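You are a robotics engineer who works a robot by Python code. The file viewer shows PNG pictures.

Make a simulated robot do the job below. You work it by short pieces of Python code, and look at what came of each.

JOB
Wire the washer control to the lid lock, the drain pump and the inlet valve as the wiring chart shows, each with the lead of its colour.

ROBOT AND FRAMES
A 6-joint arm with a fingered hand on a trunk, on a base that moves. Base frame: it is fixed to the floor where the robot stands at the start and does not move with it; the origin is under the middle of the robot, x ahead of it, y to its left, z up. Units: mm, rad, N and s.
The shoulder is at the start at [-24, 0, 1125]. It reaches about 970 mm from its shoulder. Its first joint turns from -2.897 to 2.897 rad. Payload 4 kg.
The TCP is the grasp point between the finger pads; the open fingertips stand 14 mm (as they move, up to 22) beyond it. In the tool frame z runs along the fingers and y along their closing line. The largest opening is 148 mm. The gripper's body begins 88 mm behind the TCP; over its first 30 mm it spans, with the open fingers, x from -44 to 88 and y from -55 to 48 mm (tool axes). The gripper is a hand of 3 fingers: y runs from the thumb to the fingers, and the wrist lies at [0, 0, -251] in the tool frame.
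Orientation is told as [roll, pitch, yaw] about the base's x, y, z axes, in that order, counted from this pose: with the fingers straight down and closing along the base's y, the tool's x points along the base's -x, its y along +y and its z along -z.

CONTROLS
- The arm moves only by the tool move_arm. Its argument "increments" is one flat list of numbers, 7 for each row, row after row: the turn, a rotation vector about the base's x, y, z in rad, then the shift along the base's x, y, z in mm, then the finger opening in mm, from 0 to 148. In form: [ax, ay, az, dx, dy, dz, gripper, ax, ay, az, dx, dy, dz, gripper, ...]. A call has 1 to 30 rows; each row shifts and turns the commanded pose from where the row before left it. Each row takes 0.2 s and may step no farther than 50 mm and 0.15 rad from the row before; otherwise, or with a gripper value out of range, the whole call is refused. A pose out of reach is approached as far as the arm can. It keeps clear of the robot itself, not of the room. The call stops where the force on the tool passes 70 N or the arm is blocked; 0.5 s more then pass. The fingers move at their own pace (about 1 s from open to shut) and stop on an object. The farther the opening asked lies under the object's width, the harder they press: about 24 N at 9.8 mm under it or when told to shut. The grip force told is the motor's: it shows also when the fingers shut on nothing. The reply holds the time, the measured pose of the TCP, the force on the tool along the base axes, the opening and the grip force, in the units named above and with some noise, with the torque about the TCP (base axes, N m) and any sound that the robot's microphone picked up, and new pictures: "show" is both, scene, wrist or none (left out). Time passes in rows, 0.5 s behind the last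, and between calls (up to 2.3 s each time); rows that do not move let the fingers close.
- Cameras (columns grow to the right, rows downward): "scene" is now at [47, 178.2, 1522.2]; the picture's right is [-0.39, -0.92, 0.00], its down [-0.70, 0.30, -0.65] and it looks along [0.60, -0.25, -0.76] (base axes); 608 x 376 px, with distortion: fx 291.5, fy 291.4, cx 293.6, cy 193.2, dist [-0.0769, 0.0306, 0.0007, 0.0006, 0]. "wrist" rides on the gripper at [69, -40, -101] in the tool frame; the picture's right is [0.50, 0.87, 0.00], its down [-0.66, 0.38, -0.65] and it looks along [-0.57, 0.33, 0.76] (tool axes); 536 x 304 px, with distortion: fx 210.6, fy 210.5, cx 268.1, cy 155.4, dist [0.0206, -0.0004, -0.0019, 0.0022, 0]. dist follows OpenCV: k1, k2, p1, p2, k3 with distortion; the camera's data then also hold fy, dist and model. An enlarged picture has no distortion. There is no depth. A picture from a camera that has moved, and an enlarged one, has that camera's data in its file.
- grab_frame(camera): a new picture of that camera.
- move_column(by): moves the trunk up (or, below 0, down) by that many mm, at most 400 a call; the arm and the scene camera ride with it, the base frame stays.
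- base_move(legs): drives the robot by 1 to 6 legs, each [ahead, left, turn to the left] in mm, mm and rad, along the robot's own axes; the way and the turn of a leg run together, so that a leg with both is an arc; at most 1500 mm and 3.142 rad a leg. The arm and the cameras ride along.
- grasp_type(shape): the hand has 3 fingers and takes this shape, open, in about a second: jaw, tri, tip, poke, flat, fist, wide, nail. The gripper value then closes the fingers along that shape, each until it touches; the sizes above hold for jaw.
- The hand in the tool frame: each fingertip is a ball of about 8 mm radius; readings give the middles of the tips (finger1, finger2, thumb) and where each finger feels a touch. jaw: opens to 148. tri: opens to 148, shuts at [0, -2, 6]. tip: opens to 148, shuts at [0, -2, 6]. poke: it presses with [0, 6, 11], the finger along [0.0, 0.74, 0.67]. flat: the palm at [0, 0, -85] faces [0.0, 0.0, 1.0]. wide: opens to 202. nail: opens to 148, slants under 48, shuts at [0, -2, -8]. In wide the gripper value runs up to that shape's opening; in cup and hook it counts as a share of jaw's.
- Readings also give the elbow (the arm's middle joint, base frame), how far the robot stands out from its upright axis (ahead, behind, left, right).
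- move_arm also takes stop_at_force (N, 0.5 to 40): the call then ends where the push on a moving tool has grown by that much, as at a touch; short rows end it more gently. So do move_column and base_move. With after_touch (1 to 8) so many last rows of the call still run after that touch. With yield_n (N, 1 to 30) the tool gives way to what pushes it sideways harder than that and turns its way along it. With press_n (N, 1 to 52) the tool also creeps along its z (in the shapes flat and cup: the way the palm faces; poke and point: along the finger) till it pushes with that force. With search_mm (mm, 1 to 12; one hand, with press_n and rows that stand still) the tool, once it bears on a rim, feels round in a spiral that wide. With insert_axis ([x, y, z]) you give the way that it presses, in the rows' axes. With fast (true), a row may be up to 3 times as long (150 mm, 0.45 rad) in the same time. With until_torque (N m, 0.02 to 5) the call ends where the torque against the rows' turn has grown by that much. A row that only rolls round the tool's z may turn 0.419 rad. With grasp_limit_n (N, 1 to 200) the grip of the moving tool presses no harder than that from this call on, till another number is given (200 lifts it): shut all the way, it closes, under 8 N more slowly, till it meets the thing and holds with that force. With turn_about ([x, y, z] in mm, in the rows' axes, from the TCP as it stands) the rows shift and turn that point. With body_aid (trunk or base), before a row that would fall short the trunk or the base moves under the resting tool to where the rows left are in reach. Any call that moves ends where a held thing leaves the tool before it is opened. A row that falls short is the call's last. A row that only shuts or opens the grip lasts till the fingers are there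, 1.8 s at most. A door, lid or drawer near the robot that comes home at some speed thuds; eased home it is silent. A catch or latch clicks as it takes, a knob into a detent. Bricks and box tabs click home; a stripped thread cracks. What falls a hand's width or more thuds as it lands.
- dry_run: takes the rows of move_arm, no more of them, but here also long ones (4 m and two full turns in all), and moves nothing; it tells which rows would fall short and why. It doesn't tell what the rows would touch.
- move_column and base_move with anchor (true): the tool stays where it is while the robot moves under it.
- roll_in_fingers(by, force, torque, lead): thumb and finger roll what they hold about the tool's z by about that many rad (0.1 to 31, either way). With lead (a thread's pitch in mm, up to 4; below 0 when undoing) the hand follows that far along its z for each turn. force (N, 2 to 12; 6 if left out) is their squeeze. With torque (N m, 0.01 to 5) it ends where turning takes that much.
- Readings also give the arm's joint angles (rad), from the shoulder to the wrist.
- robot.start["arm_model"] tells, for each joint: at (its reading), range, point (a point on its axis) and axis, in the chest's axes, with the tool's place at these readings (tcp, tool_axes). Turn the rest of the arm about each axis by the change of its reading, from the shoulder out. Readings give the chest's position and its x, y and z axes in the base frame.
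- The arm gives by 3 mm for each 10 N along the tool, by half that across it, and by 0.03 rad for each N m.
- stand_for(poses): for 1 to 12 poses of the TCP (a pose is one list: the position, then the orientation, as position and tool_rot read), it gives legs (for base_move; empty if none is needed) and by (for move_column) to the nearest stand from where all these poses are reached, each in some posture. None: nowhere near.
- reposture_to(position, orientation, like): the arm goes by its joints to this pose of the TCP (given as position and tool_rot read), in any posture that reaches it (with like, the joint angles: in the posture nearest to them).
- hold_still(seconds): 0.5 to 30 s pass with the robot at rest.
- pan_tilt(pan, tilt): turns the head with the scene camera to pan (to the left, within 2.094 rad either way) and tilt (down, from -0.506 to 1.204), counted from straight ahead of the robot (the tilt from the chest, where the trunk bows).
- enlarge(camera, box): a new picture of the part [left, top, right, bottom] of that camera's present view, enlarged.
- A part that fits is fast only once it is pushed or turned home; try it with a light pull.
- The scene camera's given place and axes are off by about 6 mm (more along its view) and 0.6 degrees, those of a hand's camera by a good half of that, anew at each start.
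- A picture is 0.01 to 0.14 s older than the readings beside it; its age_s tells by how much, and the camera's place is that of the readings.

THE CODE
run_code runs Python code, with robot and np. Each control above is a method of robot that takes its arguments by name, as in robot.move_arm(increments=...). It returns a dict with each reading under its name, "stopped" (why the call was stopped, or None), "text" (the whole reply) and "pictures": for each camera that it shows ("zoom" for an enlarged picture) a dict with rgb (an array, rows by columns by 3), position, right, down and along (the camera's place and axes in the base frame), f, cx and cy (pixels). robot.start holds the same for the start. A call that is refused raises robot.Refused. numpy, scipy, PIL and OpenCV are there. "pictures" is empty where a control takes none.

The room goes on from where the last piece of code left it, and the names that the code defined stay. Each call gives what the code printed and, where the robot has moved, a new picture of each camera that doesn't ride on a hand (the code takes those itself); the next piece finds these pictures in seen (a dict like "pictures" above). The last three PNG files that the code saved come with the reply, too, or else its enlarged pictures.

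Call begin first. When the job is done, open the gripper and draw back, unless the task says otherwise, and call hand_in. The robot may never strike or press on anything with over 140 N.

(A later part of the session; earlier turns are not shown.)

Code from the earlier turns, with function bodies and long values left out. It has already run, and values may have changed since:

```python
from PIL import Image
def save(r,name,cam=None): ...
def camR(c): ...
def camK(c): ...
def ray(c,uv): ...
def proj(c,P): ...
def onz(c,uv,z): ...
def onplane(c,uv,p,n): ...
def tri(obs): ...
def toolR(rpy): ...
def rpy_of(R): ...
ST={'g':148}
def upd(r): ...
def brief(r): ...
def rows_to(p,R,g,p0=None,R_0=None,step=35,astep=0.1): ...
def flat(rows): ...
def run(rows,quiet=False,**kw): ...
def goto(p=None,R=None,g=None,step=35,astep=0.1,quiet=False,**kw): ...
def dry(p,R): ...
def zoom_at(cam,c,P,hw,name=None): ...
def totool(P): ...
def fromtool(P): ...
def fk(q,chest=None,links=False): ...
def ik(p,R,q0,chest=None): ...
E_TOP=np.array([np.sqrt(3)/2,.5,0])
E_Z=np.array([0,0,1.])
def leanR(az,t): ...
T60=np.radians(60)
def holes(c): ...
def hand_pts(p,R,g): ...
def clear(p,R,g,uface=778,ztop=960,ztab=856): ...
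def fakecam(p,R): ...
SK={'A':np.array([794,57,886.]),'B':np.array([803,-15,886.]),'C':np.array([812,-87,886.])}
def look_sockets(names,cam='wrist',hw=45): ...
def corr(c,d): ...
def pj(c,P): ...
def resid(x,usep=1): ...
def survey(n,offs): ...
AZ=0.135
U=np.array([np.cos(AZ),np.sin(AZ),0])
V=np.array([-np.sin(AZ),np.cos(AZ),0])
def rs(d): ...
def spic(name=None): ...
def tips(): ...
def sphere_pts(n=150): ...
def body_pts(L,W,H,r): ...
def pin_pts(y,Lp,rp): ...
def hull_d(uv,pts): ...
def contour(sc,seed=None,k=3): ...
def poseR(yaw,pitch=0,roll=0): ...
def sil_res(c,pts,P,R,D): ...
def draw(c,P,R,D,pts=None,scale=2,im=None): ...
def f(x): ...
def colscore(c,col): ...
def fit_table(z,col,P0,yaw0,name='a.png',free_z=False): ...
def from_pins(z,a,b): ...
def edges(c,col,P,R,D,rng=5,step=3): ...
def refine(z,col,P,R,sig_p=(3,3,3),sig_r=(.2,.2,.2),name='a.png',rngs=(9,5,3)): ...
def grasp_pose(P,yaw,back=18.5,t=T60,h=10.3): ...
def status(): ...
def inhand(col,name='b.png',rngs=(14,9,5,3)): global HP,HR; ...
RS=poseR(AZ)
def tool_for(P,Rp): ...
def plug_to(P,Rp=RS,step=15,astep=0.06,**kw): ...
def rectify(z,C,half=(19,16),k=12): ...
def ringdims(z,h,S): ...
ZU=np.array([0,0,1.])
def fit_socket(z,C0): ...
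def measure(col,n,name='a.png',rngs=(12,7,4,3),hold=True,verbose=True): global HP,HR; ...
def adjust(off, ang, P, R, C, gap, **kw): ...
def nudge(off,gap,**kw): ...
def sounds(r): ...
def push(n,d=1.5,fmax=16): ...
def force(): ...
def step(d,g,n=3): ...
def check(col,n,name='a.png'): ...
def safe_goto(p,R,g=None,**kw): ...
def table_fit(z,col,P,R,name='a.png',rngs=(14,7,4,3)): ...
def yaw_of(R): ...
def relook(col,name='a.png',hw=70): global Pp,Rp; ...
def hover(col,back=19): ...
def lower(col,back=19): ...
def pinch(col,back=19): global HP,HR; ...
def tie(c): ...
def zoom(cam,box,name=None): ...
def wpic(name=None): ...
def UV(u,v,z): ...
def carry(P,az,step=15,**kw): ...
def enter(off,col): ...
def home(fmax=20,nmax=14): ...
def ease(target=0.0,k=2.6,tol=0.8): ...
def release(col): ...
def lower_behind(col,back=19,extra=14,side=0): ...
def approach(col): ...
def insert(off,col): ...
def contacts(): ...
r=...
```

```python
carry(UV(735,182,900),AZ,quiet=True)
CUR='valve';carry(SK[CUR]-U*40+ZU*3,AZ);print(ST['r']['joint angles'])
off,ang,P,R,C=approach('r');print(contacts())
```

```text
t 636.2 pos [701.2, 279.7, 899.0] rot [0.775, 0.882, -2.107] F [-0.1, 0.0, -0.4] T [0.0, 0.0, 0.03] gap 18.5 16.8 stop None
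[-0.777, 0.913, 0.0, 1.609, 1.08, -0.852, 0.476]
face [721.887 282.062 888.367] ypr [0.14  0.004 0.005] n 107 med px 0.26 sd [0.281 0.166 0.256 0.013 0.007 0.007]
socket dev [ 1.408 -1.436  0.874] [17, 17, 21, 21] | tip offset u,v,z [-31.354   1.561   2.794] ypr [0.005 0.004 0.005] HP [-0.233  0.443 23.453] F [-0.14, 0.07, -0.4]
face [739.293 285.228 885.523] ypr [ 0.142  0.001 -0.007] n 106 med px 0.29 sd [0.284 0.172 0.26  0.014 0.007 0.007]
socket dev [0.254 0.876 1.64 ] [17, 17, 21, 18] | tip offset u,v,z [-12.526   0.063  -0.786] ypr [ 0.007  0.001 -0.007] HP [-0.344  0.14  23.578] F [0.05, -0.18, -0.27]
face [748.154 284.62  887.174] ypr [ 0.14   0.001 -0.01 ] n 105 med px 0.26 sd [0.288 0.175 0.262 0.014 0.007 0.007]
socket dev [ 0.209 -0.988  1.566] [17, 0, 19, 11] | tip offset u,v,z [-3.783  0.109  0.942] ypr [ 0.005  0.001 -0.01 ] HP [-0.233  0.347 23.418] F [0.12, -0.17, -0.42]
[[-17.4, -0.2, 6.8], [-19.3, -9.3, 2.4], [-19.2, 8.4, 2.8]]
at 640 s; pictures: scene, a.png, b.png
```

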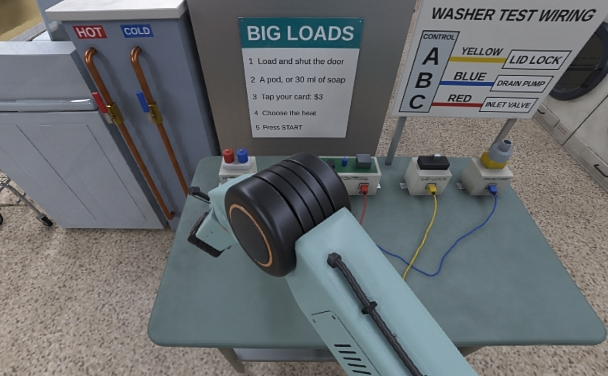

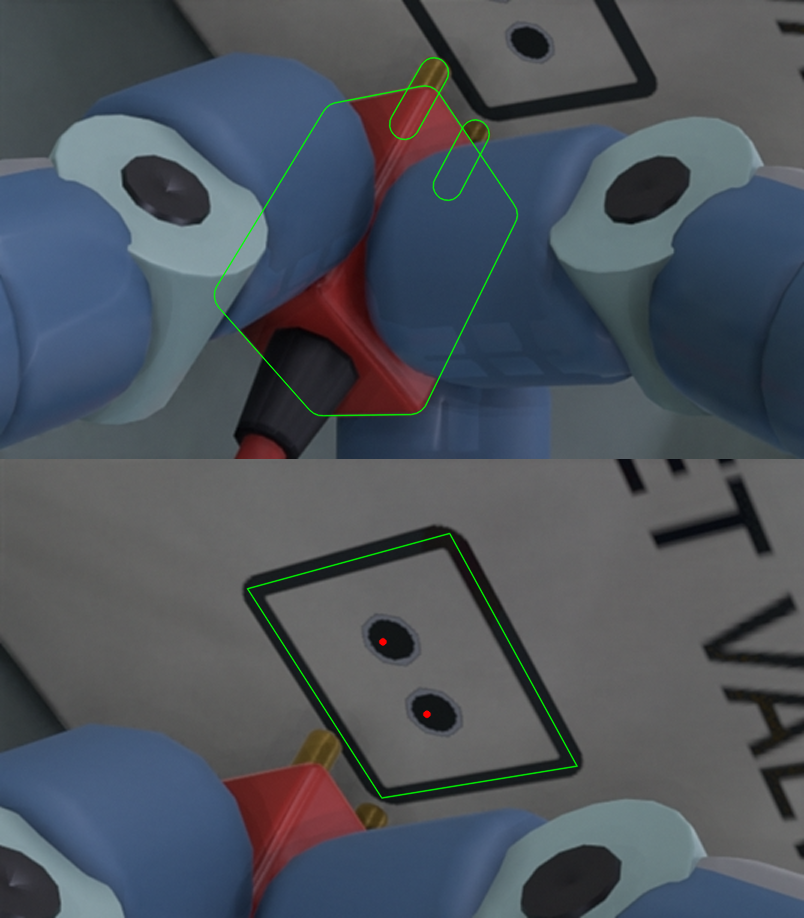

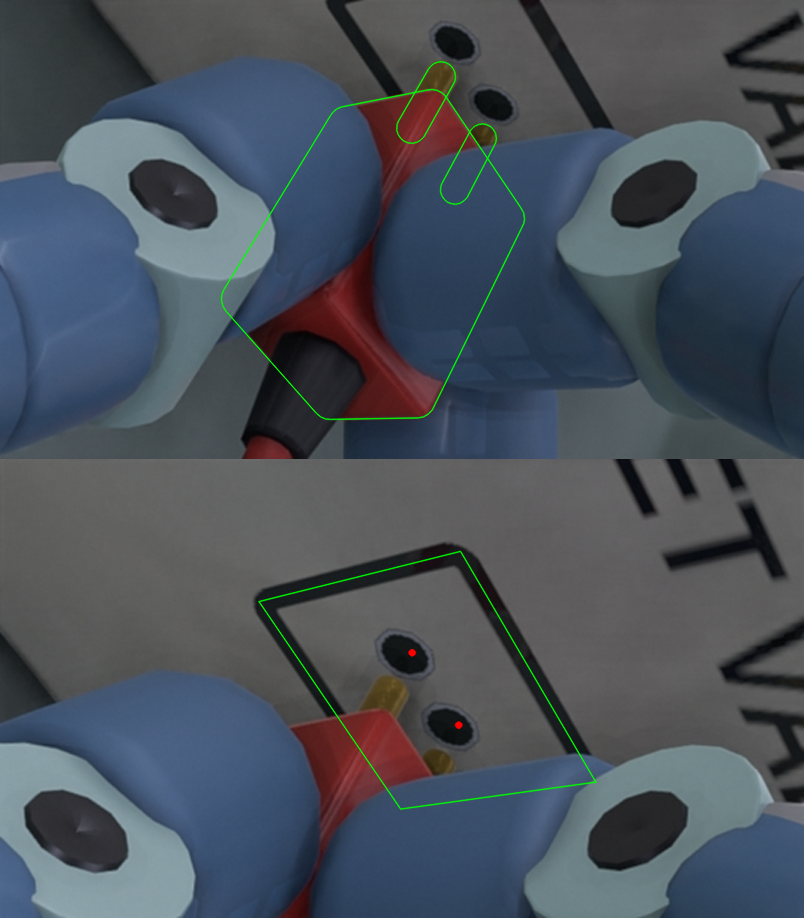

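```python
sn=insert(off*[1,0.7,0.55],'r');print(sn);status()
```

```text
t 642.3 pos [733.0, 283.5, 895.9] rot [0.784, 0.877, -2.101] F [-1.8, -1.0, 0.2] T [0.0, 0.01, 0.01] gap 18.5 16.2 stop None
face [753.585 285.455 885.335] ypr [ 0.13   0.024 -0.008] n 97 med px 0.24 sd [0.306 0.182 0.281 0.016 0.007 0.008]
socket dev [0.47  0.049 0.63 ] [17, 0, 16, 5] | tip offset u,v,z [ 1.448 -0.915 -0.167] ypr [-0.005  0.024 -0.008] HP [-0.491  0.569 23.166] F [-2.09, -0.17, 0.59]
0 u -26.4 F [-2.9 -0.2  0.4] None []
1 u -24.0 F [-4.6 -0.   0.8] None []
2 u -23.6 F [-6.  -0.3  1.2] None []
3 u -24.9 F [-7.1  0.   1.5] None []
4 u -22.1 F [-10.1  -0.8   1.9] None []
5 u -21.8 F [-11.2  -0.4   1.7] None []
6 u -19.3 F [-8.9 -0.3  1.9] None ['heard: snap']
7 u -18.4 F [-8.9 -0.4  1.8] None []
8 u -18.1 F [-11.4  -0.7   2.2] None []
6
gap 19.1 gf 24.0 tips [[2.6, 0.4, -2.6], [-14.5, 8.5, 5.4], [-0.5, -14.0, 3.9]] touch [[-1.5, -2.6, 5.8], [-10.6, 5.6, 5.1], [-1.6, -11.5, 3.7]]
at 653 s; pictures: scene, a.png, c.png
```

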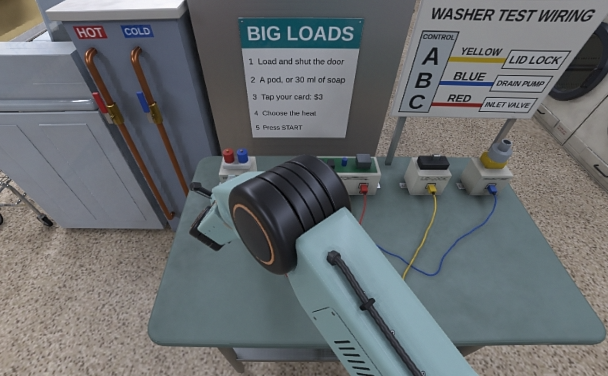

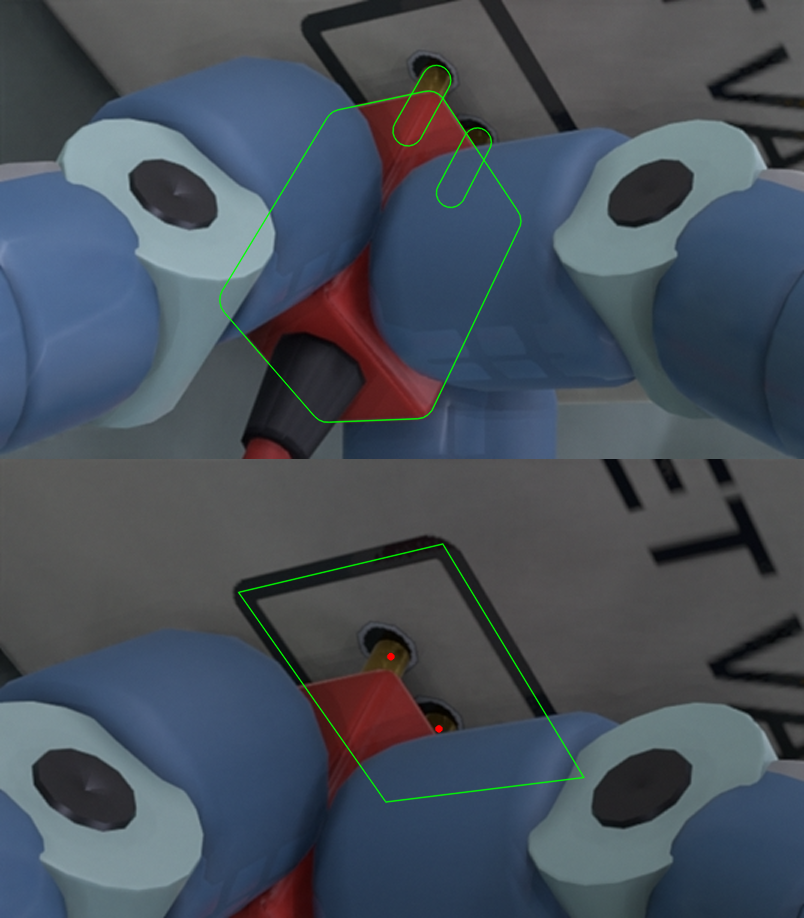

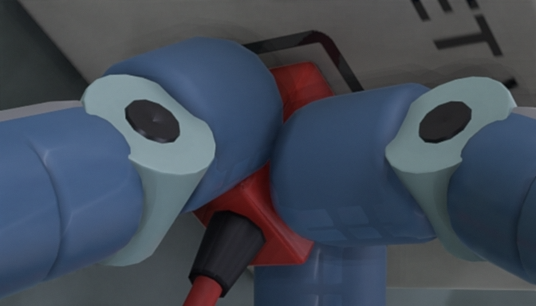

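```python
push(2,fmax=15)
release('r')
ims=[]
for n,col in (('valve','r'),('A','y'),('B','b'),('C','r'),('lock','y'),('pump','b')):
    p=SK[n]-U*70+ZU*62
    safe_goto(p,leanR(AZ,T60),g=80,quiet=True);print(n,ST['r']['stopped'],sounds(ST['r']))
    z=check(col,n,name=None);ims.append(z['rgb'])
Image.fromarray(np.vstack([np.hstack(ims[i:i+2]) for i in (0,2,4)])).save('c.png')
```

```text
0 u -17.9 F [-13.4  -0.9   1.6] None [] [[2.6, 0.4, -2.6], [-14.5, 8.5, 5.4], [-0.5, -14.0, 3.9]]
1 u -17.1 F [-15.8  -1.3   0.6] None [] [[2.6, 0.4, -2.6], [-14.5, 8.5, 5.4], [-0.5, -14.0, 3.9]]
ease [[-15.7, -2.0, 0.3], [-10.0, -0.7, -0.1], [-3.6, 1.6, -0.4], [-0.4, 2.1, 0.2]]
ease [[0.3, 2.0, 0.5], [2.1, 0.8, 0.5], [2.8, 0.6, 1.0]]
ease [[2.3, 0.6, 0.8], [0.4, 0.3, 0.0]]
g 15 u -19.3 F [-0.6  0.1  0.2] gf 5.4 [[9.1, 5.0, 2.9], [-13.8, 11.1, 4.9], [0.1, -16.2, 4.7]] [None, [-10.5, 4.7, 5.7], [-2.8, -10.6, 5.5]] [] None
g 20 u -19.2 F [-0.4  0.3  1. ] gf 0.1 [[9.1, 5.0, 2.9], [-15.8, 11.8, 6.5], [-0.3, -16.7, 4.7]] [None, [-11.5, 6.3, 5.2], [-2.8, -11.4, 4.9]] [] None
g 24 u -21.0 F [-0.  -0.3  0.1] gf 0.0 [[10.9, 4.9, 3.3], [-17.3, 10.0, 4.7], [-0.2, -18.3, 5.1]] None [] None
g 28 u -22.1 F [-0.1 -0.1  0. ] gf 0.0 [[18.1, 10.4, 4.7], [-18.2, 11.1, 5.0], [-0.3, -21.3, 5.7]] None [] None
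g 32 u -29.2 F [ 0.1 -0.1  0.2] gf 0.0 [[20.5, 12.4, 6.1], [-21.6, 12.6, 5.3], [0.2, -23.2, 6.6]] None [] None
g 40 u -37.8 F [ 0.1 -0.4 -0.1] gf 0.1 [[23.2, 13.8, 6.2], [-24.0, 13.8, 5.4], [0.4, -28.1, 6.1]] None [] None
face [761.18  288.632 885.111] ypr [0.139 0.01  0.005] n 138 med px 0.02 sd [0.299 0.103 0.222 0.01  0.008 0.006]
socket dev [0.331 1.421 0.877] [10, 5, 5, 3] face offset [ 0.732 -0.121 -0.426] ypr [0.004 0.01  0.005]
valve None []
face [761.919 286.512 884.798] ypr [0.138 0.012 0.004] n 128 med px 0.01 sd [0.317 0.101 0.286 0.01  0.011 0.006]
socket dev [ 0.72  -0.757  0.753] [17, 6, 5, 3] face offset [ 0.79  -0.143 -0.615] ypr [0.003 0.012 0.004]
A None []
face [792.408  64.617 884.425] ypr [0.123 0.007 0.009] n 125 med px 0.01 sd [0.335 0.113 0.303 0.011 0.011 0.006]
socket dev [-1.025  1.06   0.463] [13, 6, 5, 3] face offset [ 0.549 -0.121 -0.523] ypr [-0.012  0.007  0.009]
B None []
face [803.397  -9.998 884.341] ypr [0.133 0.003 0.008] n 128 med px 0.01 sd [0.317 0.103 0.291 0.011 0.012 0.006]
socket dev [-0.088 -0.142  0.568] [11, 7, 4, 3] face offset [ 0.829 -0.015 -0.711] ypr [-0.002  0.003  0.008]
C None []
face [813.029 -84.638 884.803] ypr [ 0.108 -0.003  0.005] n 126 med px 0.01 sd [0.327 0.113 0.296 0.011 0.011 0.006]
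socket dev [ 0.216 -0.894  1.032] [17, 6, 5, 3] face offset [ 0.396 -0.201 -0.715] ypr [-0.027 -0.003  0.005]
lock None []
face [ 841.984 -287.447  885.26 ] ypr [ 0.133 -0.002  0.005] n 129 med px 0.01 sd [0.32  0.104 0.287 0.011 0.011 0.006]
socket dev [ 0.023 -0.637  0.615] [12, 6, 5, 3] face offset [ 0.315 -0.282 -0.606] ypr [-0.002 -0.002  0.005]
pump None []
face [ 868.752 -475.359  885.002] ypr [0.053 0.011 0.006] n 126 med px 0.01 sd [0.349 0.114 0.303 0.011 0.012 0.006]
socket dev [ 0.437 -0.733  1.901] [8, 7, 5, 2] face offset [ 0.202  0.022 -0.734] ypr [-0.082  0.011  0.006]
at 684 s; pictures: scene, a.png, b.png, c.png
```

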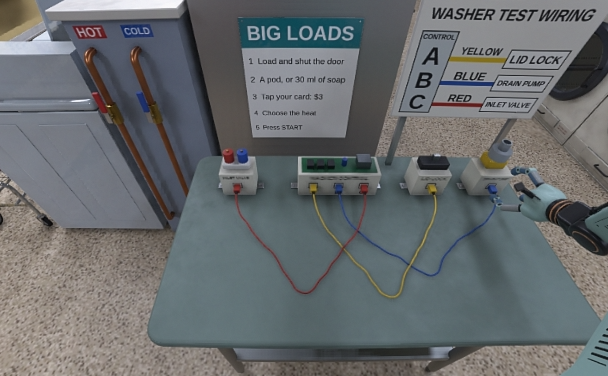

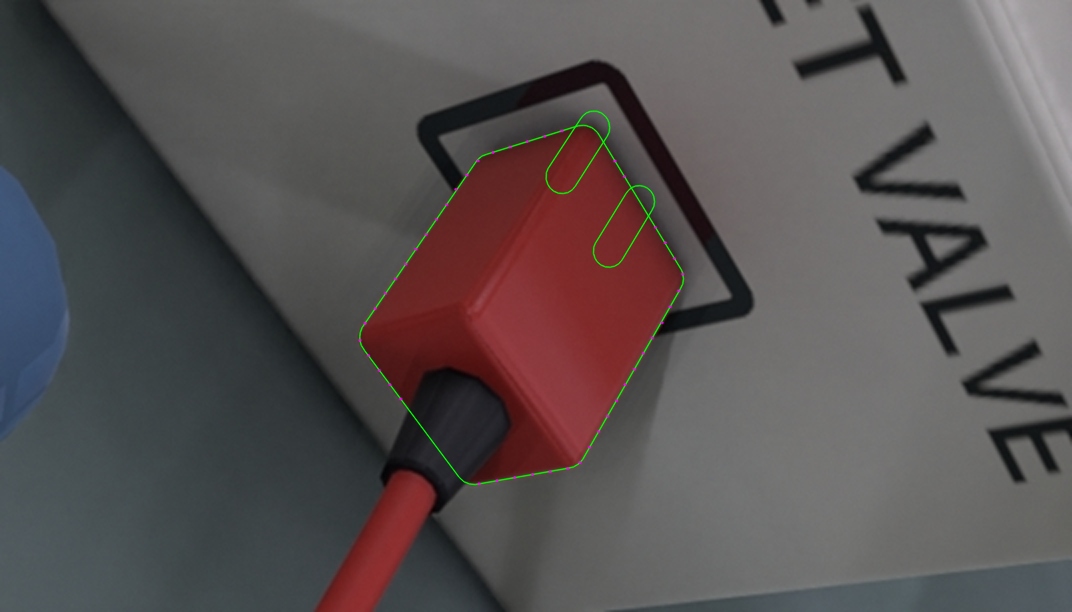

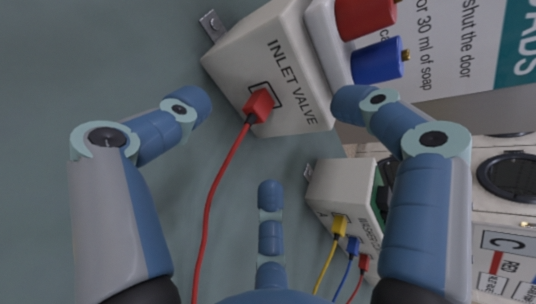

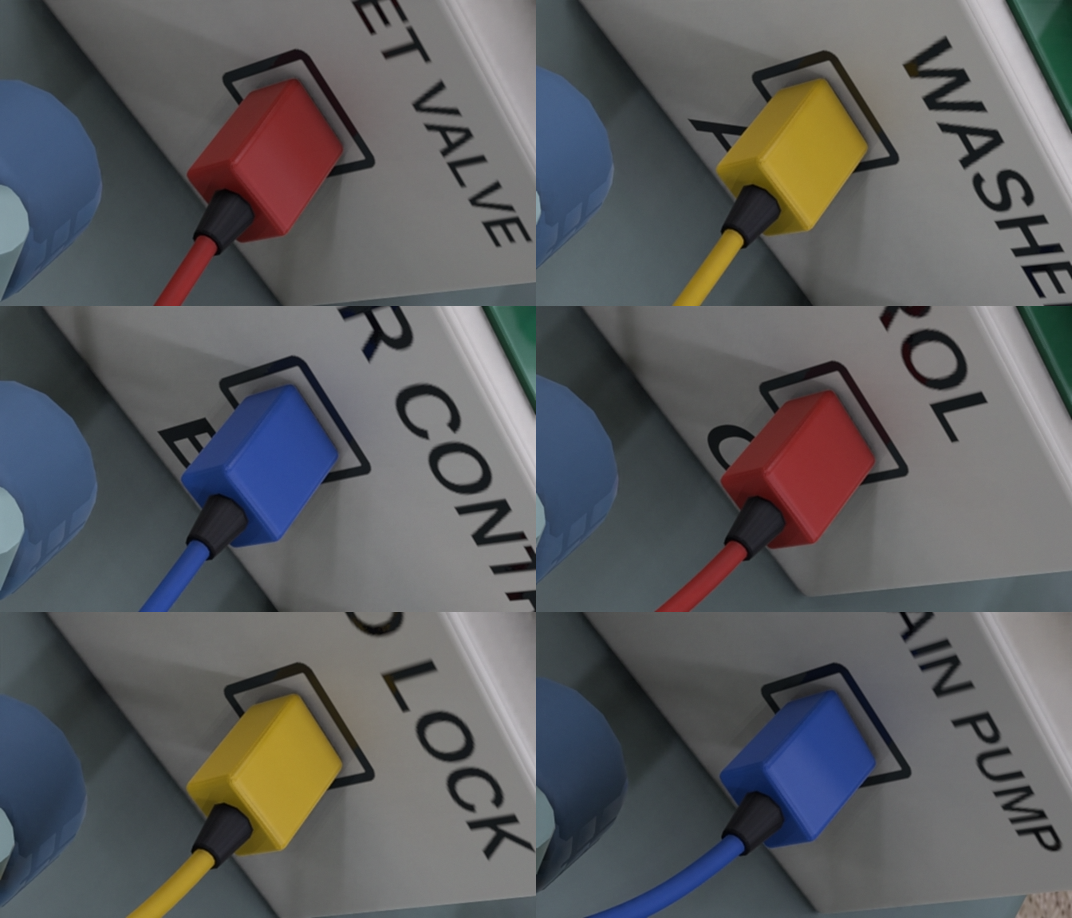

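```python
CUR='pump'
w=wpic();z=zoom_at('wrist',w,SK[CUR]-U*10,55);C,cnt=fit_socket(z,SK[CUR])
Pq,Rq=refine(z,'b',C,poseR(AZ-0.08),rngs=(8,4,3),name=None)
t_=np.radians(68);Rg=leanR(AZ,t_)
def tcp_for(Pq,back,h,lat=0): return Pq-U*back+V*lat+ZU*h-Rg@(-8.5*E_TOP+5*E_Z)
safe_goto(tcp_for(Pq,45,40,1.2),Rg,g=50,quiet=True)
for g in (40,33): run([[0,0,0,0,0,0,g]]*2,quiet=True)
r=goto(tcp_for(Pq,30,3,1.2),Rg,step=3,stop_at_force=2.5);status()
w=wpic('b.png');z=zoom_at('wrist',w,SK[CUR]-U*12,60)
Pq,Rq=refine(z,'b',Pq,Rq,sig_p=(2,2,2),sig_r=(.03,.03,.03),rngs=(14,7,4,3),name='a.png');print(((tips()-Pq)@RS).round(1))
```

```text
face [ 868.759 -475.347  885.017] ypr [0.055 0.009 0.007] n 126 med px 0.01 sd [0.357 0.117 0.308 0.011 0.013 0.006]
t 690.1 pos [839.2, -479.0, 899.5] rot [0.893, 0.93, -2.011] F [0.6, 0.7, 0.2] T [0.0, 0.01, 0.02] gap 32.8 0.1 stop None
gap 32.8 gf 0.1 tips [[20.8, 11.1, 6.7], [-21.2, 12.3, 6.5], [-0.4, -24.3, 6.2]] touch None
face [ 870.104 -475.272  884.797] ypr [0.053 0.009 0.005] n 129 med px 0.13 sd [0.37  0.142 0.247 0.009 0.008 0.009]
[[-16.1   1.3  34. ]
 [-29.7 -20.8   1. ]
 [-30.   21.3   0.7]]
at 690 s; pictures: scene, b.png, a.png
```

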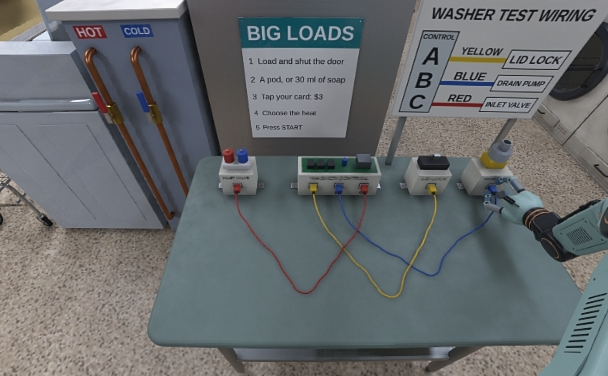

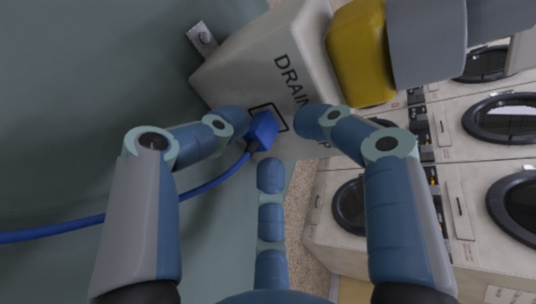

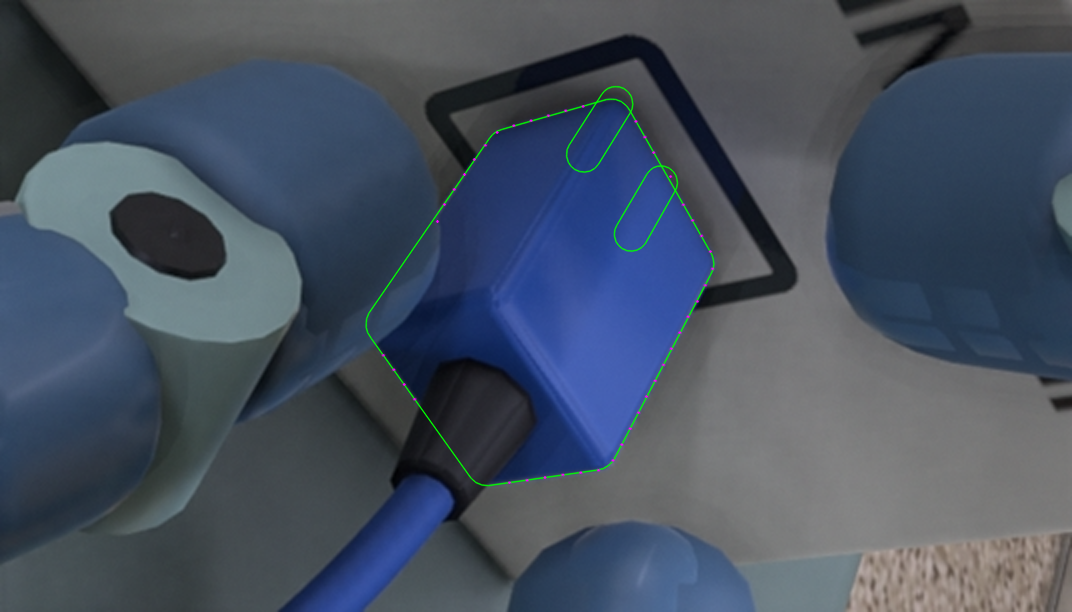

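```python
step(U*3+V*0.8,29,2);step(U*3,25,2);step(U*2.5,21,2);step([0,0,0],16,3);step([0,0,0],11,3);step([0,0,0],5,3)
print([((fromtool(t)-Pq)@RS).round(1).tolist() if t is not None else None for t in ST['r'].get('touch') or []])
w=wpic();z=zoom_at('wrist',w,SK[CUR]-U*12,56)
P,R=refine(z,'b',Pq,RS,sig_p=(1,1,1),sig_r=(.05,.05,.05),rngs=(14,7,4,3),name='a.png')
```

```text
g 29 u -27.0 F [ 0.2  0.1 -0.1] gf 0.1 [[19.3, 10.8, 6.4], [-20.1, 11.2, 6.2], [0.3, -22.3, 6.2]] None [] None
g 25 u -24.6 F [-0.4 -0.4 -0.1] gf 0.1 [[18.0, 10.2, 6.0], [-16.3, 10.4, 6.7], [-0.4, -19.9, 5.3]] None [] None
g 21 u -24.0 F [-0.5 -0.6  0. ] gf 2.6 [[10.3, 6.4, 3.9], [-15.1, 8.7, 4.8], [-0.1, -17.8, 4.9]] [None, [-11.9, 4.7, 5.8], [-2.6, -11.8, 5.3]] [] None
g 16 u -24.4 F [-1.3 -0.3 -0.1] gf 4.8 [[5.5, 3.3, 2.1], [-13.8, 9.8, 7.0], [-0.3, -16.9, 5.0]] [None, [-10.8, 5.4, 6.2], [-2.8, -11.0, 5.1]] [] None
g 11 u -24.4 F [-1.3 -0.5 -0. ] gf 11.0 [[0.7, 1.5, -2.0], [-12.2, 9.9, 6.4], [-0.3, -16.9, 5.0]] [[-5.0, -2.4, 0.6], [-10.9, 5.5, 6.6], [-3.2, -11.1, 5.7]] [] None
g 5 u -24.3 F [-1.6 -0.9 -0.3] gf 16.8 [[-1.6, -0.5, -1.7], [-11.7, 8.4, 5.7], [-0.4, -14.9, 4.8]] [[-4.5, -2.0, 3.5], [-10.7, 5.9, 6.5], [-3.4, -11.0, 5.1]] [] None
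[[-24.9, 0.5, 9.1], [-22.7, -9.5, 6.6], [-24.7, 8.8, 5.2]]
face [ 869.36  -475.961  884.885] ypr [0.129 0.024 0.021] n 35 med px 0.29 sd [0.547 0.232 0.361 0.028 0.02  0.029]
at 697 s; pictures: scene, a.png
```

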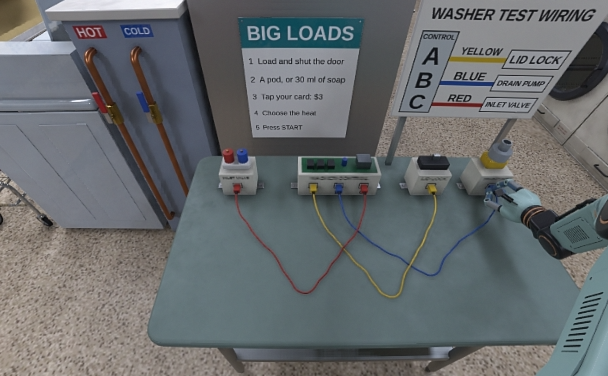

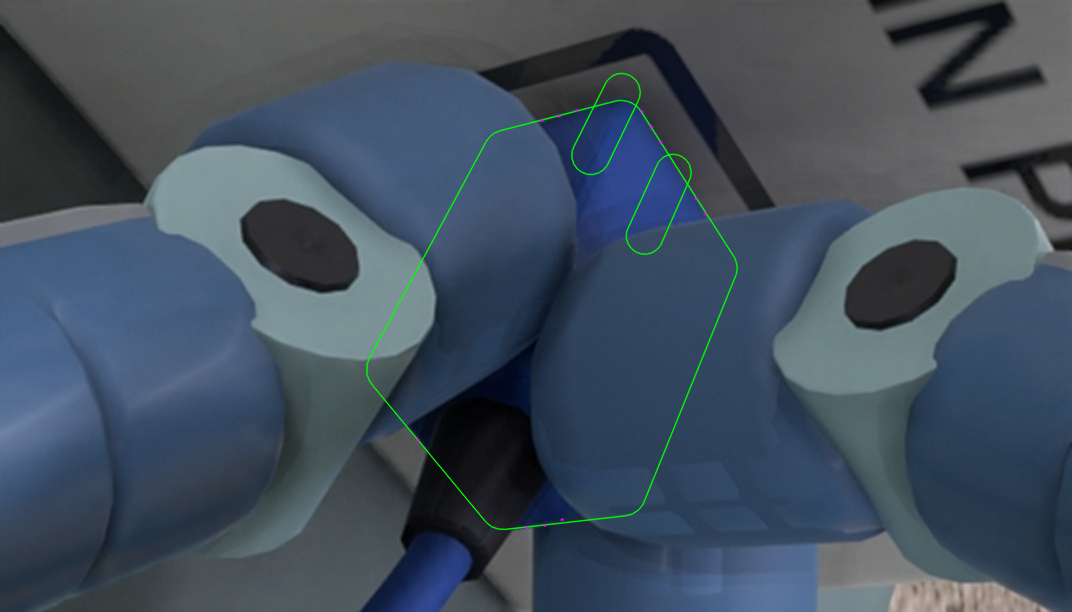

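```python
push(5,d=1.2,fmax=8.5)
ease(-1.5,tol=1.0)
step([0,0,0],15);step([0,0,0],20);step(-U*1.0,24);step(-U*2.5,28);step(-U*7+ZU*2,32);step(-U*8+ZU*12,40)
goto(ST['p']-U*22+ZU*20,step=10,quiet=True)
safe_goto(SK[CUR]-U*70+ZU*62,leanR(AZ,T60),g=80,quiet=True)
check('b',CUR,name=None);upd(robot.hold_still(seconds=10));check('b',CUR,name='a.png')
```

```text
0 u -23.6 F [-3.9 -0.2  0.1] None [] [[-1.6, -0.5, -1.7], [-11.7, 8.4, 5.7], [-0.4, -14.9, 4.8]]
1 u -22.5 F [-6.6  0.5  0.1] None [] [[-1.6, -0.5, -1.7], [-11.7, 8.4, 5.7], [-0.4, -14.9, 4.8]]
2 u -22.3 F [-9.   0.6  0.1] None [] [[-1.6, -0.5, -1.7], [-11.7, 8.4, 5.7], [-0.4, -14.9, 4.8]]
ease [[-9.2, 0.1, -0.1], [-3.5, -0.0, -0.2], [-3.1, -0.1, -0.1], [-0.1, -1.0, 0.0], [-0.5, -0.9, -0.0]]
g 15 u -22.7 F [-1.3 -0.7  0.2] gf 4.1 [[6.8, 4.6, 1.9], [-13.7, 10.6, 6.2], [0.6, -15.8, 6.3]] [None, [-10.6, 5.1, 6.1], [-2.9, -11.1, 6.3]] [] None
g 20 u -22.1 F [-1.  -0.2  0.2] gf 0.0 [[7.8, 5.5, 2.5], [-16.2, 10.9, 5.9], [-0.5, -17.7, 6.1]] [None, [-11.8, 4.8, 7.7], [-3.8, -10.4, 6.0]] [] None
g 24 u -22.5 F [0.1 0.1 0.3] gf 0.0 [[14.5, 8.8, 5.3], [-16.9, 10.3, 6.0], [0.7, -20.0, 5.4]] None [] None
g 28 u -26.3 F [ 0.1 -0.  -0.1] gf 0.0 [[19.4, 10.6, 4.5], [-19.0, 10.7, 6.3], [0.0, -21.7, 6.5]] None [] None
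g 32 u -33.0 F [0.1 0.2 0.4] gf 0.0 [[20.4, 11.8, 5.4], [-21.3, 11.8, 5.9], [0.2, -23.6, 6.4]] None [] None
g 40 u -40.3 F [-0.1  0.2  0.2] gf 0.0 [[24.0, 13.2, 6.5], [-23.7, 14.0, 5.3], [0.2, -27.9, 5.7]] None [] None
face [ 868.65  -475.262  884.82 ] ypr [0.087 0.028 0.004] n 126 med px 0.01 sd [0.341 0.114 0.306 0.011 0.011 0.006]
socket dev [ 0.444 -0.608  1.537] [10, 7, 5, 3] face offset [ 0.107  0.007 -0.551] ypr [-0.048  0.028  0.004]
face [ 868.665 -475.306  884.816] ypr [0.087 0.027 0.005] n 126 med px 0.02 sd [0.336 0.114 0.303 0.01  0.011 0.006]
socket dev [ 0.433 -0.644  1.546] [9, 6, 5, 3] face offset [ 0.128 -0.002 -0.564] ypr [-0.048  0.027  0.005]
at 724 s; pictures: scene, a.png
```

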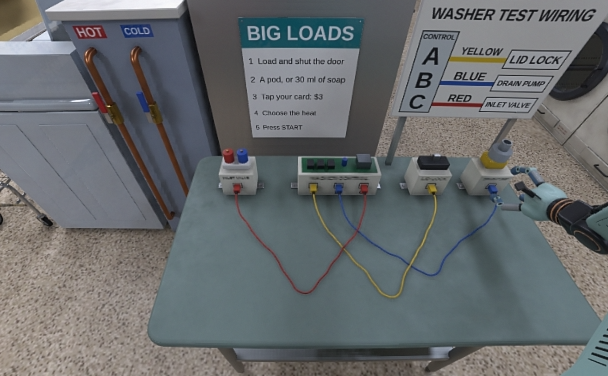

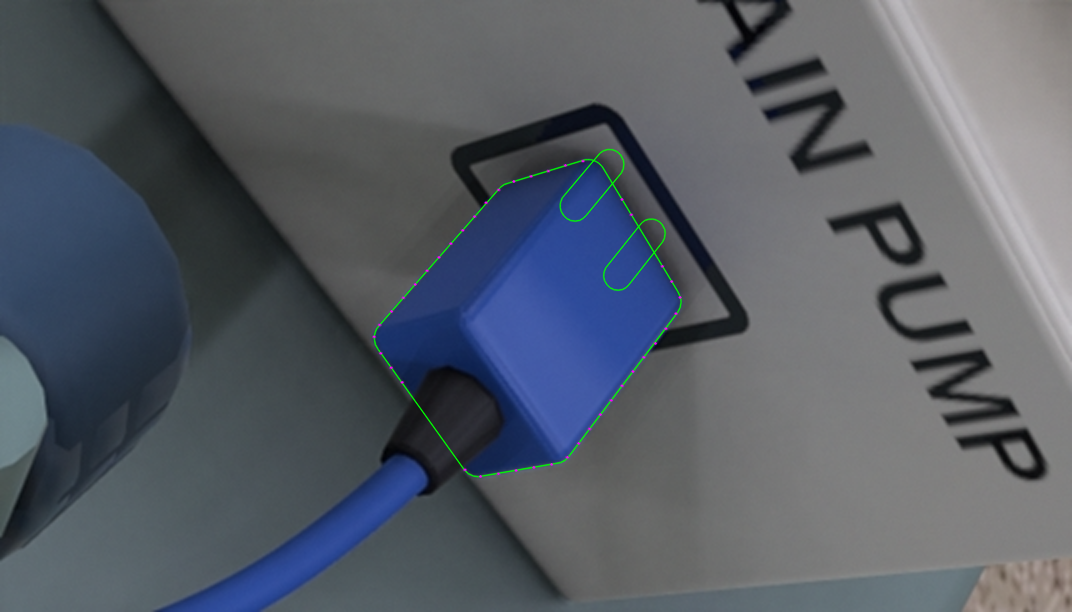

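```python
w=wpic();z=zoom_at('wrist',w,SK[CUR]-U*10,55);Pq,Rq=refine(z,'b',Pq,poseR(AZ-0.05),rngs=(12,6,3),name=None)
safe_goto(tcp_for(Pq,45,40,0.8),Rg,g=50,quiet=True)
for g in (40,33): run([[0,0,0,0,0,0,g]]*2,quiet=True)
r=goto(tcp_for(Pq,30,1.5,0.8),Rg,step=3,stop_at_force=2.5);upd(robot.hold_still(seconds=0.5))
w=wpic();z=zoom_at('wrist',w,SK[CUR]-U*12,60)
Pq,Rq=refine(z,'b',Pq,Rq,sig_p=(2,2,2),sig_r=(.03,.03,.03),rngs=(14,7,4,3),name=None);t=((tips()-Pq)@RS);print(t.round(1))
m=t[1:].mean(0);d=RS@np.array([-28-m[0],0.3-m[1],-1.5-m[2]]);print(d)
step(d,29,2);step(U*4,25,2);step(U*4,21,2);step([0,0,0],16,3);step([0,0,0],11,3);step([0,0,0],5,3)
print([((fromtool(t)-Pq)@RS).round(1).tolist() if t is not None else None for t in ST['r'].get('touch') or []])
w=wpic();zoom_at('wrist',w,SK[CUR]-U*12,56,'a.png')
```

```text
face [ 868.702 -475.327  884.767] ypr [0.087 0.027 0.004] n 126 med px 0.04 sd [0.342 0.114 0.306 0.01  0.011 0.006]
t 729.6 pos [836.8, -477.5, 894.9] rot [0.89, 0.934, -2.014] F [-0.2, 0.5, 0.4] T [0.01, -0.01, -0.03] gap 32.3 0.0 stop None
face [ 869.173 -476.386  885.133] ypr [0.088 0.025 0.006] n 151 med px 0.03 sd [0.233 0.109 0.15  0.008 0.007 0.006]
[[-18.3   3.4  30.5]
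 [-31.2 -18.   -3.8]
 [-31.5  24.4  -3.8]]
[ 3.734 -2.419  2.292]
g 29 u -28.8 F [ 0.1  0.1 -0.2] gf 0.1 [[17.9, 11.1, 5.8], [-17.6, 10.5, 5.0], [0.7, -20.4, 5.8]] None [] None
g 25 u -22.9 F [-0.3  0.4 -0.1] gf 1.9 [[12.8, 8.1, 3.7], [-14.8, 9.2, 5.1], [-0.2, -19.2, 5.2]] [None, [-12.3, 3.3, 5.0], [-2.9, -13.3, 5.5]] [] None
g 21 u -20.8 F [-2.6  0.6  0.1] gf 5.3 [[9.1, 4.8, 1.7], [-14.0, 8.8, 5.7], [-0.1, -17.7, 6.1]] [None, [-11.5, 3.7, 4.7], [-2.7, -12.3, 4.2]] [] None
g 16 u -20.9 F [-3.   0.8  0. ] gf 8.6 [[3.5, 3.1, 0.2], [-13.0, 8.4, 4.5], [-0.1, -17.7, 6.1]] [None, [-11.3, 3.8, 4.9], [-3.1, -11.9, 5.3]] [] None
g 11 u -20.9 F [-3.2  1.   0.1] gf 18.4 [[0.4, 1.1, -1.2], [-13.0, 8.4, 4.5], [0.2, -16.0, 5.0]] [[-2.6, -0.4, 4.9], [-11.4, 5.6, 5.4], [-2.6, -11.9, 5.4]] [] None
g 5 u -20.3 F [-3.2  0.7  0.3] gf 23.6 [[0.4, 1.1, -1.2], [-13.0, 8.4, 4.5], [0.2, -16.0, 5.0]] [[-3.1, -0.5, 4.6], [-11.3, 4.2, 4.9], [-1.9, -11.1, 4.8]] [] None
[[-18.1, -0.8, 8.2], [-19.6, -8.9, 3.7], [-19.4, 9.0, 4.2]]
at 736 s; pictures: scene, a.png
```

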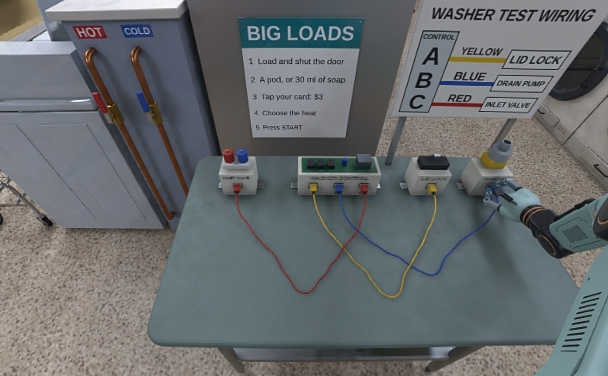

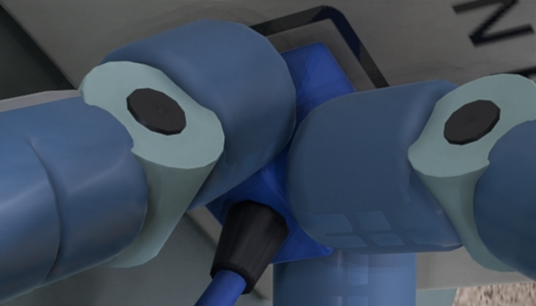

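```python
push(8,d=1.2,fmax=14)
release('b')
safe_goto(SK[CUR]-U*70+ZU*62,leanR(AZ,T60),g=80,quiet=True)
upd(robot.hold_still(seconds=5));z=check('b',CUR,name='a.png')
```

```text
0 u -20.1 F [-4.   0.4  0.2] None [] [[0.4, 1.1, -1.2], [-12.4, 8.0, 4.9], [0.2, -16.0, 5.0]]
1 u -20.0 F [-6.2  1.9  0.6] None [] [[0.4, 1.1, -1.2], [-12.4, 8.0, 4.9], [0.2, -16.0, 5.0]]
2 u -19.9 F [-8.9  1.   0.1] None [] [[0.4, 1.1, -1.2], [-12.4, 8.0, 4.9], [0.2, -16.0, 5.0]]
3 u -19.7 F [-10.8   0.8   0. ] None [] [[0.4, 1.1, -1.2], [-12.4, 8.0, 4.9], [0.2, -16.0, 5.0]]
4 u -20.1 F [-12.6   1.1  -0. ] None [] [[0.4, 1.1, -1.2], [-12.4, 8.0, 4.9], [0.2, -16.0, 5.0]]
5 u -20.0 F [-15.4  -0.5  -0.2] None [] [[1.8, 1.2, -1.7], [-12.4, 8.0, 4.9], [0.2, -16.0, 5.0]]
ease [[-15.0, -0.9, 0.5], [-8.9, 0.9, -0.1], [-2.9, -1.6, 0.2], [-0.8, -0.4, 0.1]]
ease [[-0.6, -0.5, -0.0], [3.6, -0.7, 0.2]]
ease [[3.6, -0.5, -0.2], [0.7, 0.2, 0.4]]
g 15 u -20.6 F [-0.3  0.4  0.1] gf 6.2 [[5.5, 2.7, 1.8], [-13.5, 8.7, 5.8], [-0.2, -17.0, 5.7]] [None, [-10.8, 4.1, 5.0], [-4.1, -11.9, 6.2]] [] None
g 20 u -20.3 F [-0.8  0.4  0.1] gf 0.3 [[6.3, 3.7, 1.4], [-15.5, 10.0, 6.1], [-0.4, -18.5, 6.0]] [None, [-11.3, 4.3, 6.0], [-3.2, -12.5, 6.1]] [] None
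g 24 u -20.8 F [-0.1  0.2 -0.1] gf 0.0 [[11.1, 6.2, 3.8], [-17.0, 10.1, 5.4], [-0.5, -19.7, 5.5]] None [] None
g 28 u -24.0 F [-0.1 -0.2  0. ] gf 0.1 [[18.4, 11.1, 4.3], [-19.1, 11.5, 5.9], [0.3, -22.4, 6.7]] None [] None
g 32 u -30.1 F [ 0.   0.4 -0.5] gf 0.1 [[20.7, 12.2, 6.0], [-20.3, 12.0, 6.7], [-0.5, -24.2, 5.9]] None [] None
g 40 u -38.1 F [-0.2  0.3  0.2] gf 0.1 [[24.6, 13.9, 5.9], [-24.4, 13.9, 6.1], [0.1, -28.0, 6.0]] None [] None
face [ 867.666 -475.429  885.391] ypr [0.122 0.022 0.005] n 143 med px 0.13 sd [0.339 0.107 0.231 0.01  0.008 0.006]
socket dev [-0.722 -0.303  1.926] [9, 5, 5, 3] face offset [ 0.276 -0.332 -0.37 ] ypr [-0.013  0.022  0.005]
face [ 869.211 -476.104  885.252] ypr [0.121 0.019 0.005] n 127 med px 0.01 sd [0.317 0.108 0.284 0.011 0.011 0.006]
socket dev [ 0.624 -1.102  1.994] [11, 6, 4, 3] face offset [ 0.371 -0.409 -0.578] ypr [-0.014  0.019  0.005]
at 764 s; pictures: scene, b.png, a.png
```

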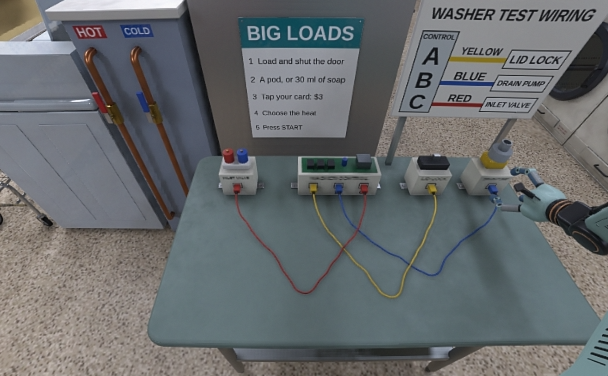

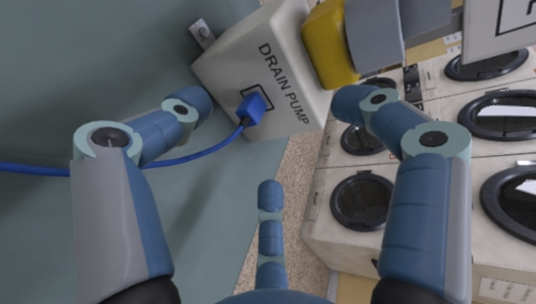

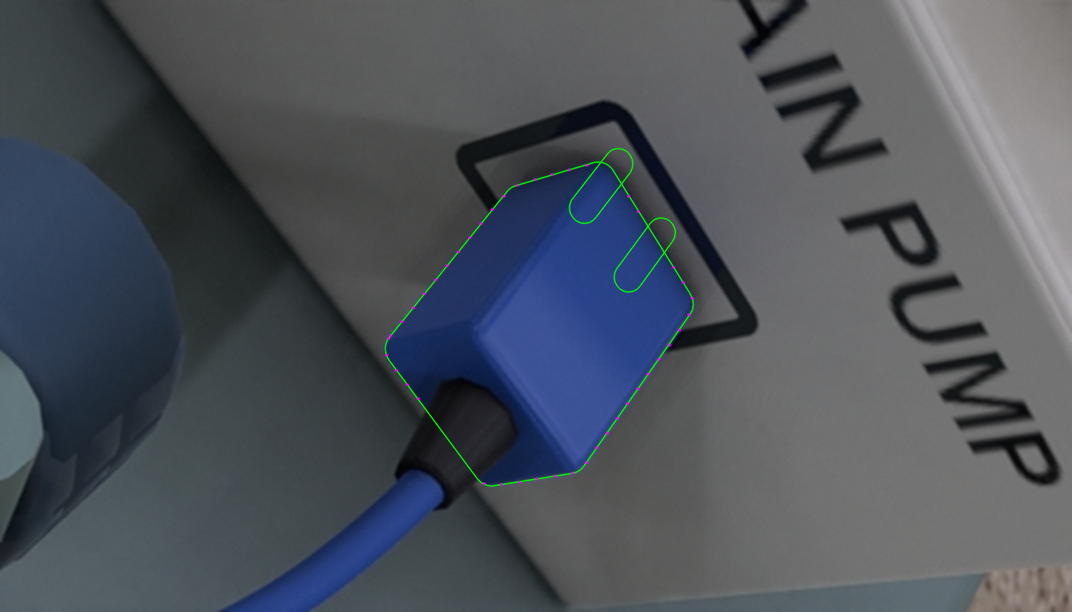

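```python
safe_goto(UV(670,-590,1040),leanR(AZ,T60),quiet=True)
r=safe_goto(UV(600,-640,1130),leanR(-0.1,T60),g=148)
r=upd(robot.hold_still(seconds=5));print(sounds(r),r['mean force'],r.get('touch'))
zoom('scene',[205,135,525,315],'a.png');zoom('scene',[400,0,608,130],'b.png');zoom('scene',[290,160,400,215],'c.png')
```

```text
t 766.0 pos [680.3, -554.4, 1129.3] rot [0.718, 0.853, -2.379] F [0.0, -0.5, -0.7] T [-0.01, 0.02, 0.03] gap 148.0 0.1 stop None
[] [-0.01, 0.0, 0.08] None
at 771 s; pictures: scene, a.png, b.png, c.png
```

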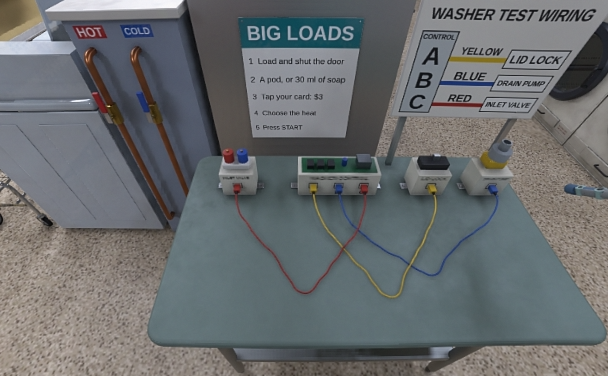

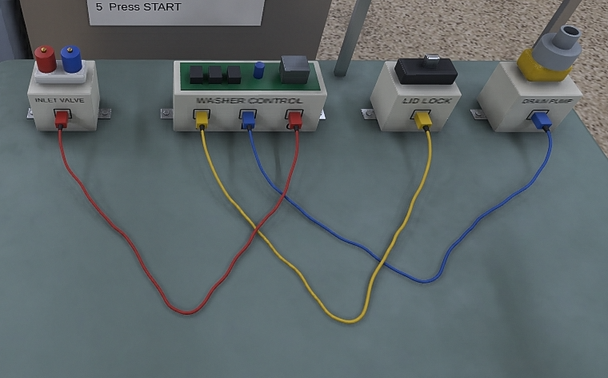

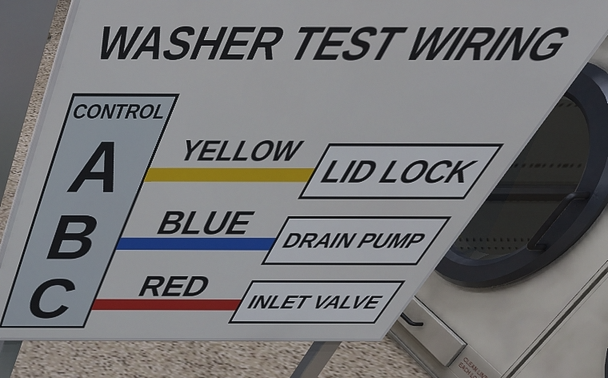

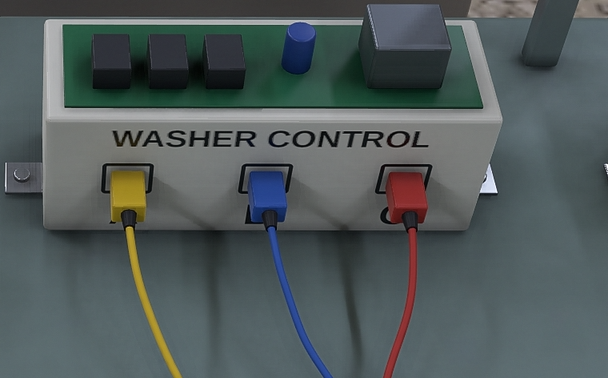

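Request:
hand_in()

```text
Handed in.
```

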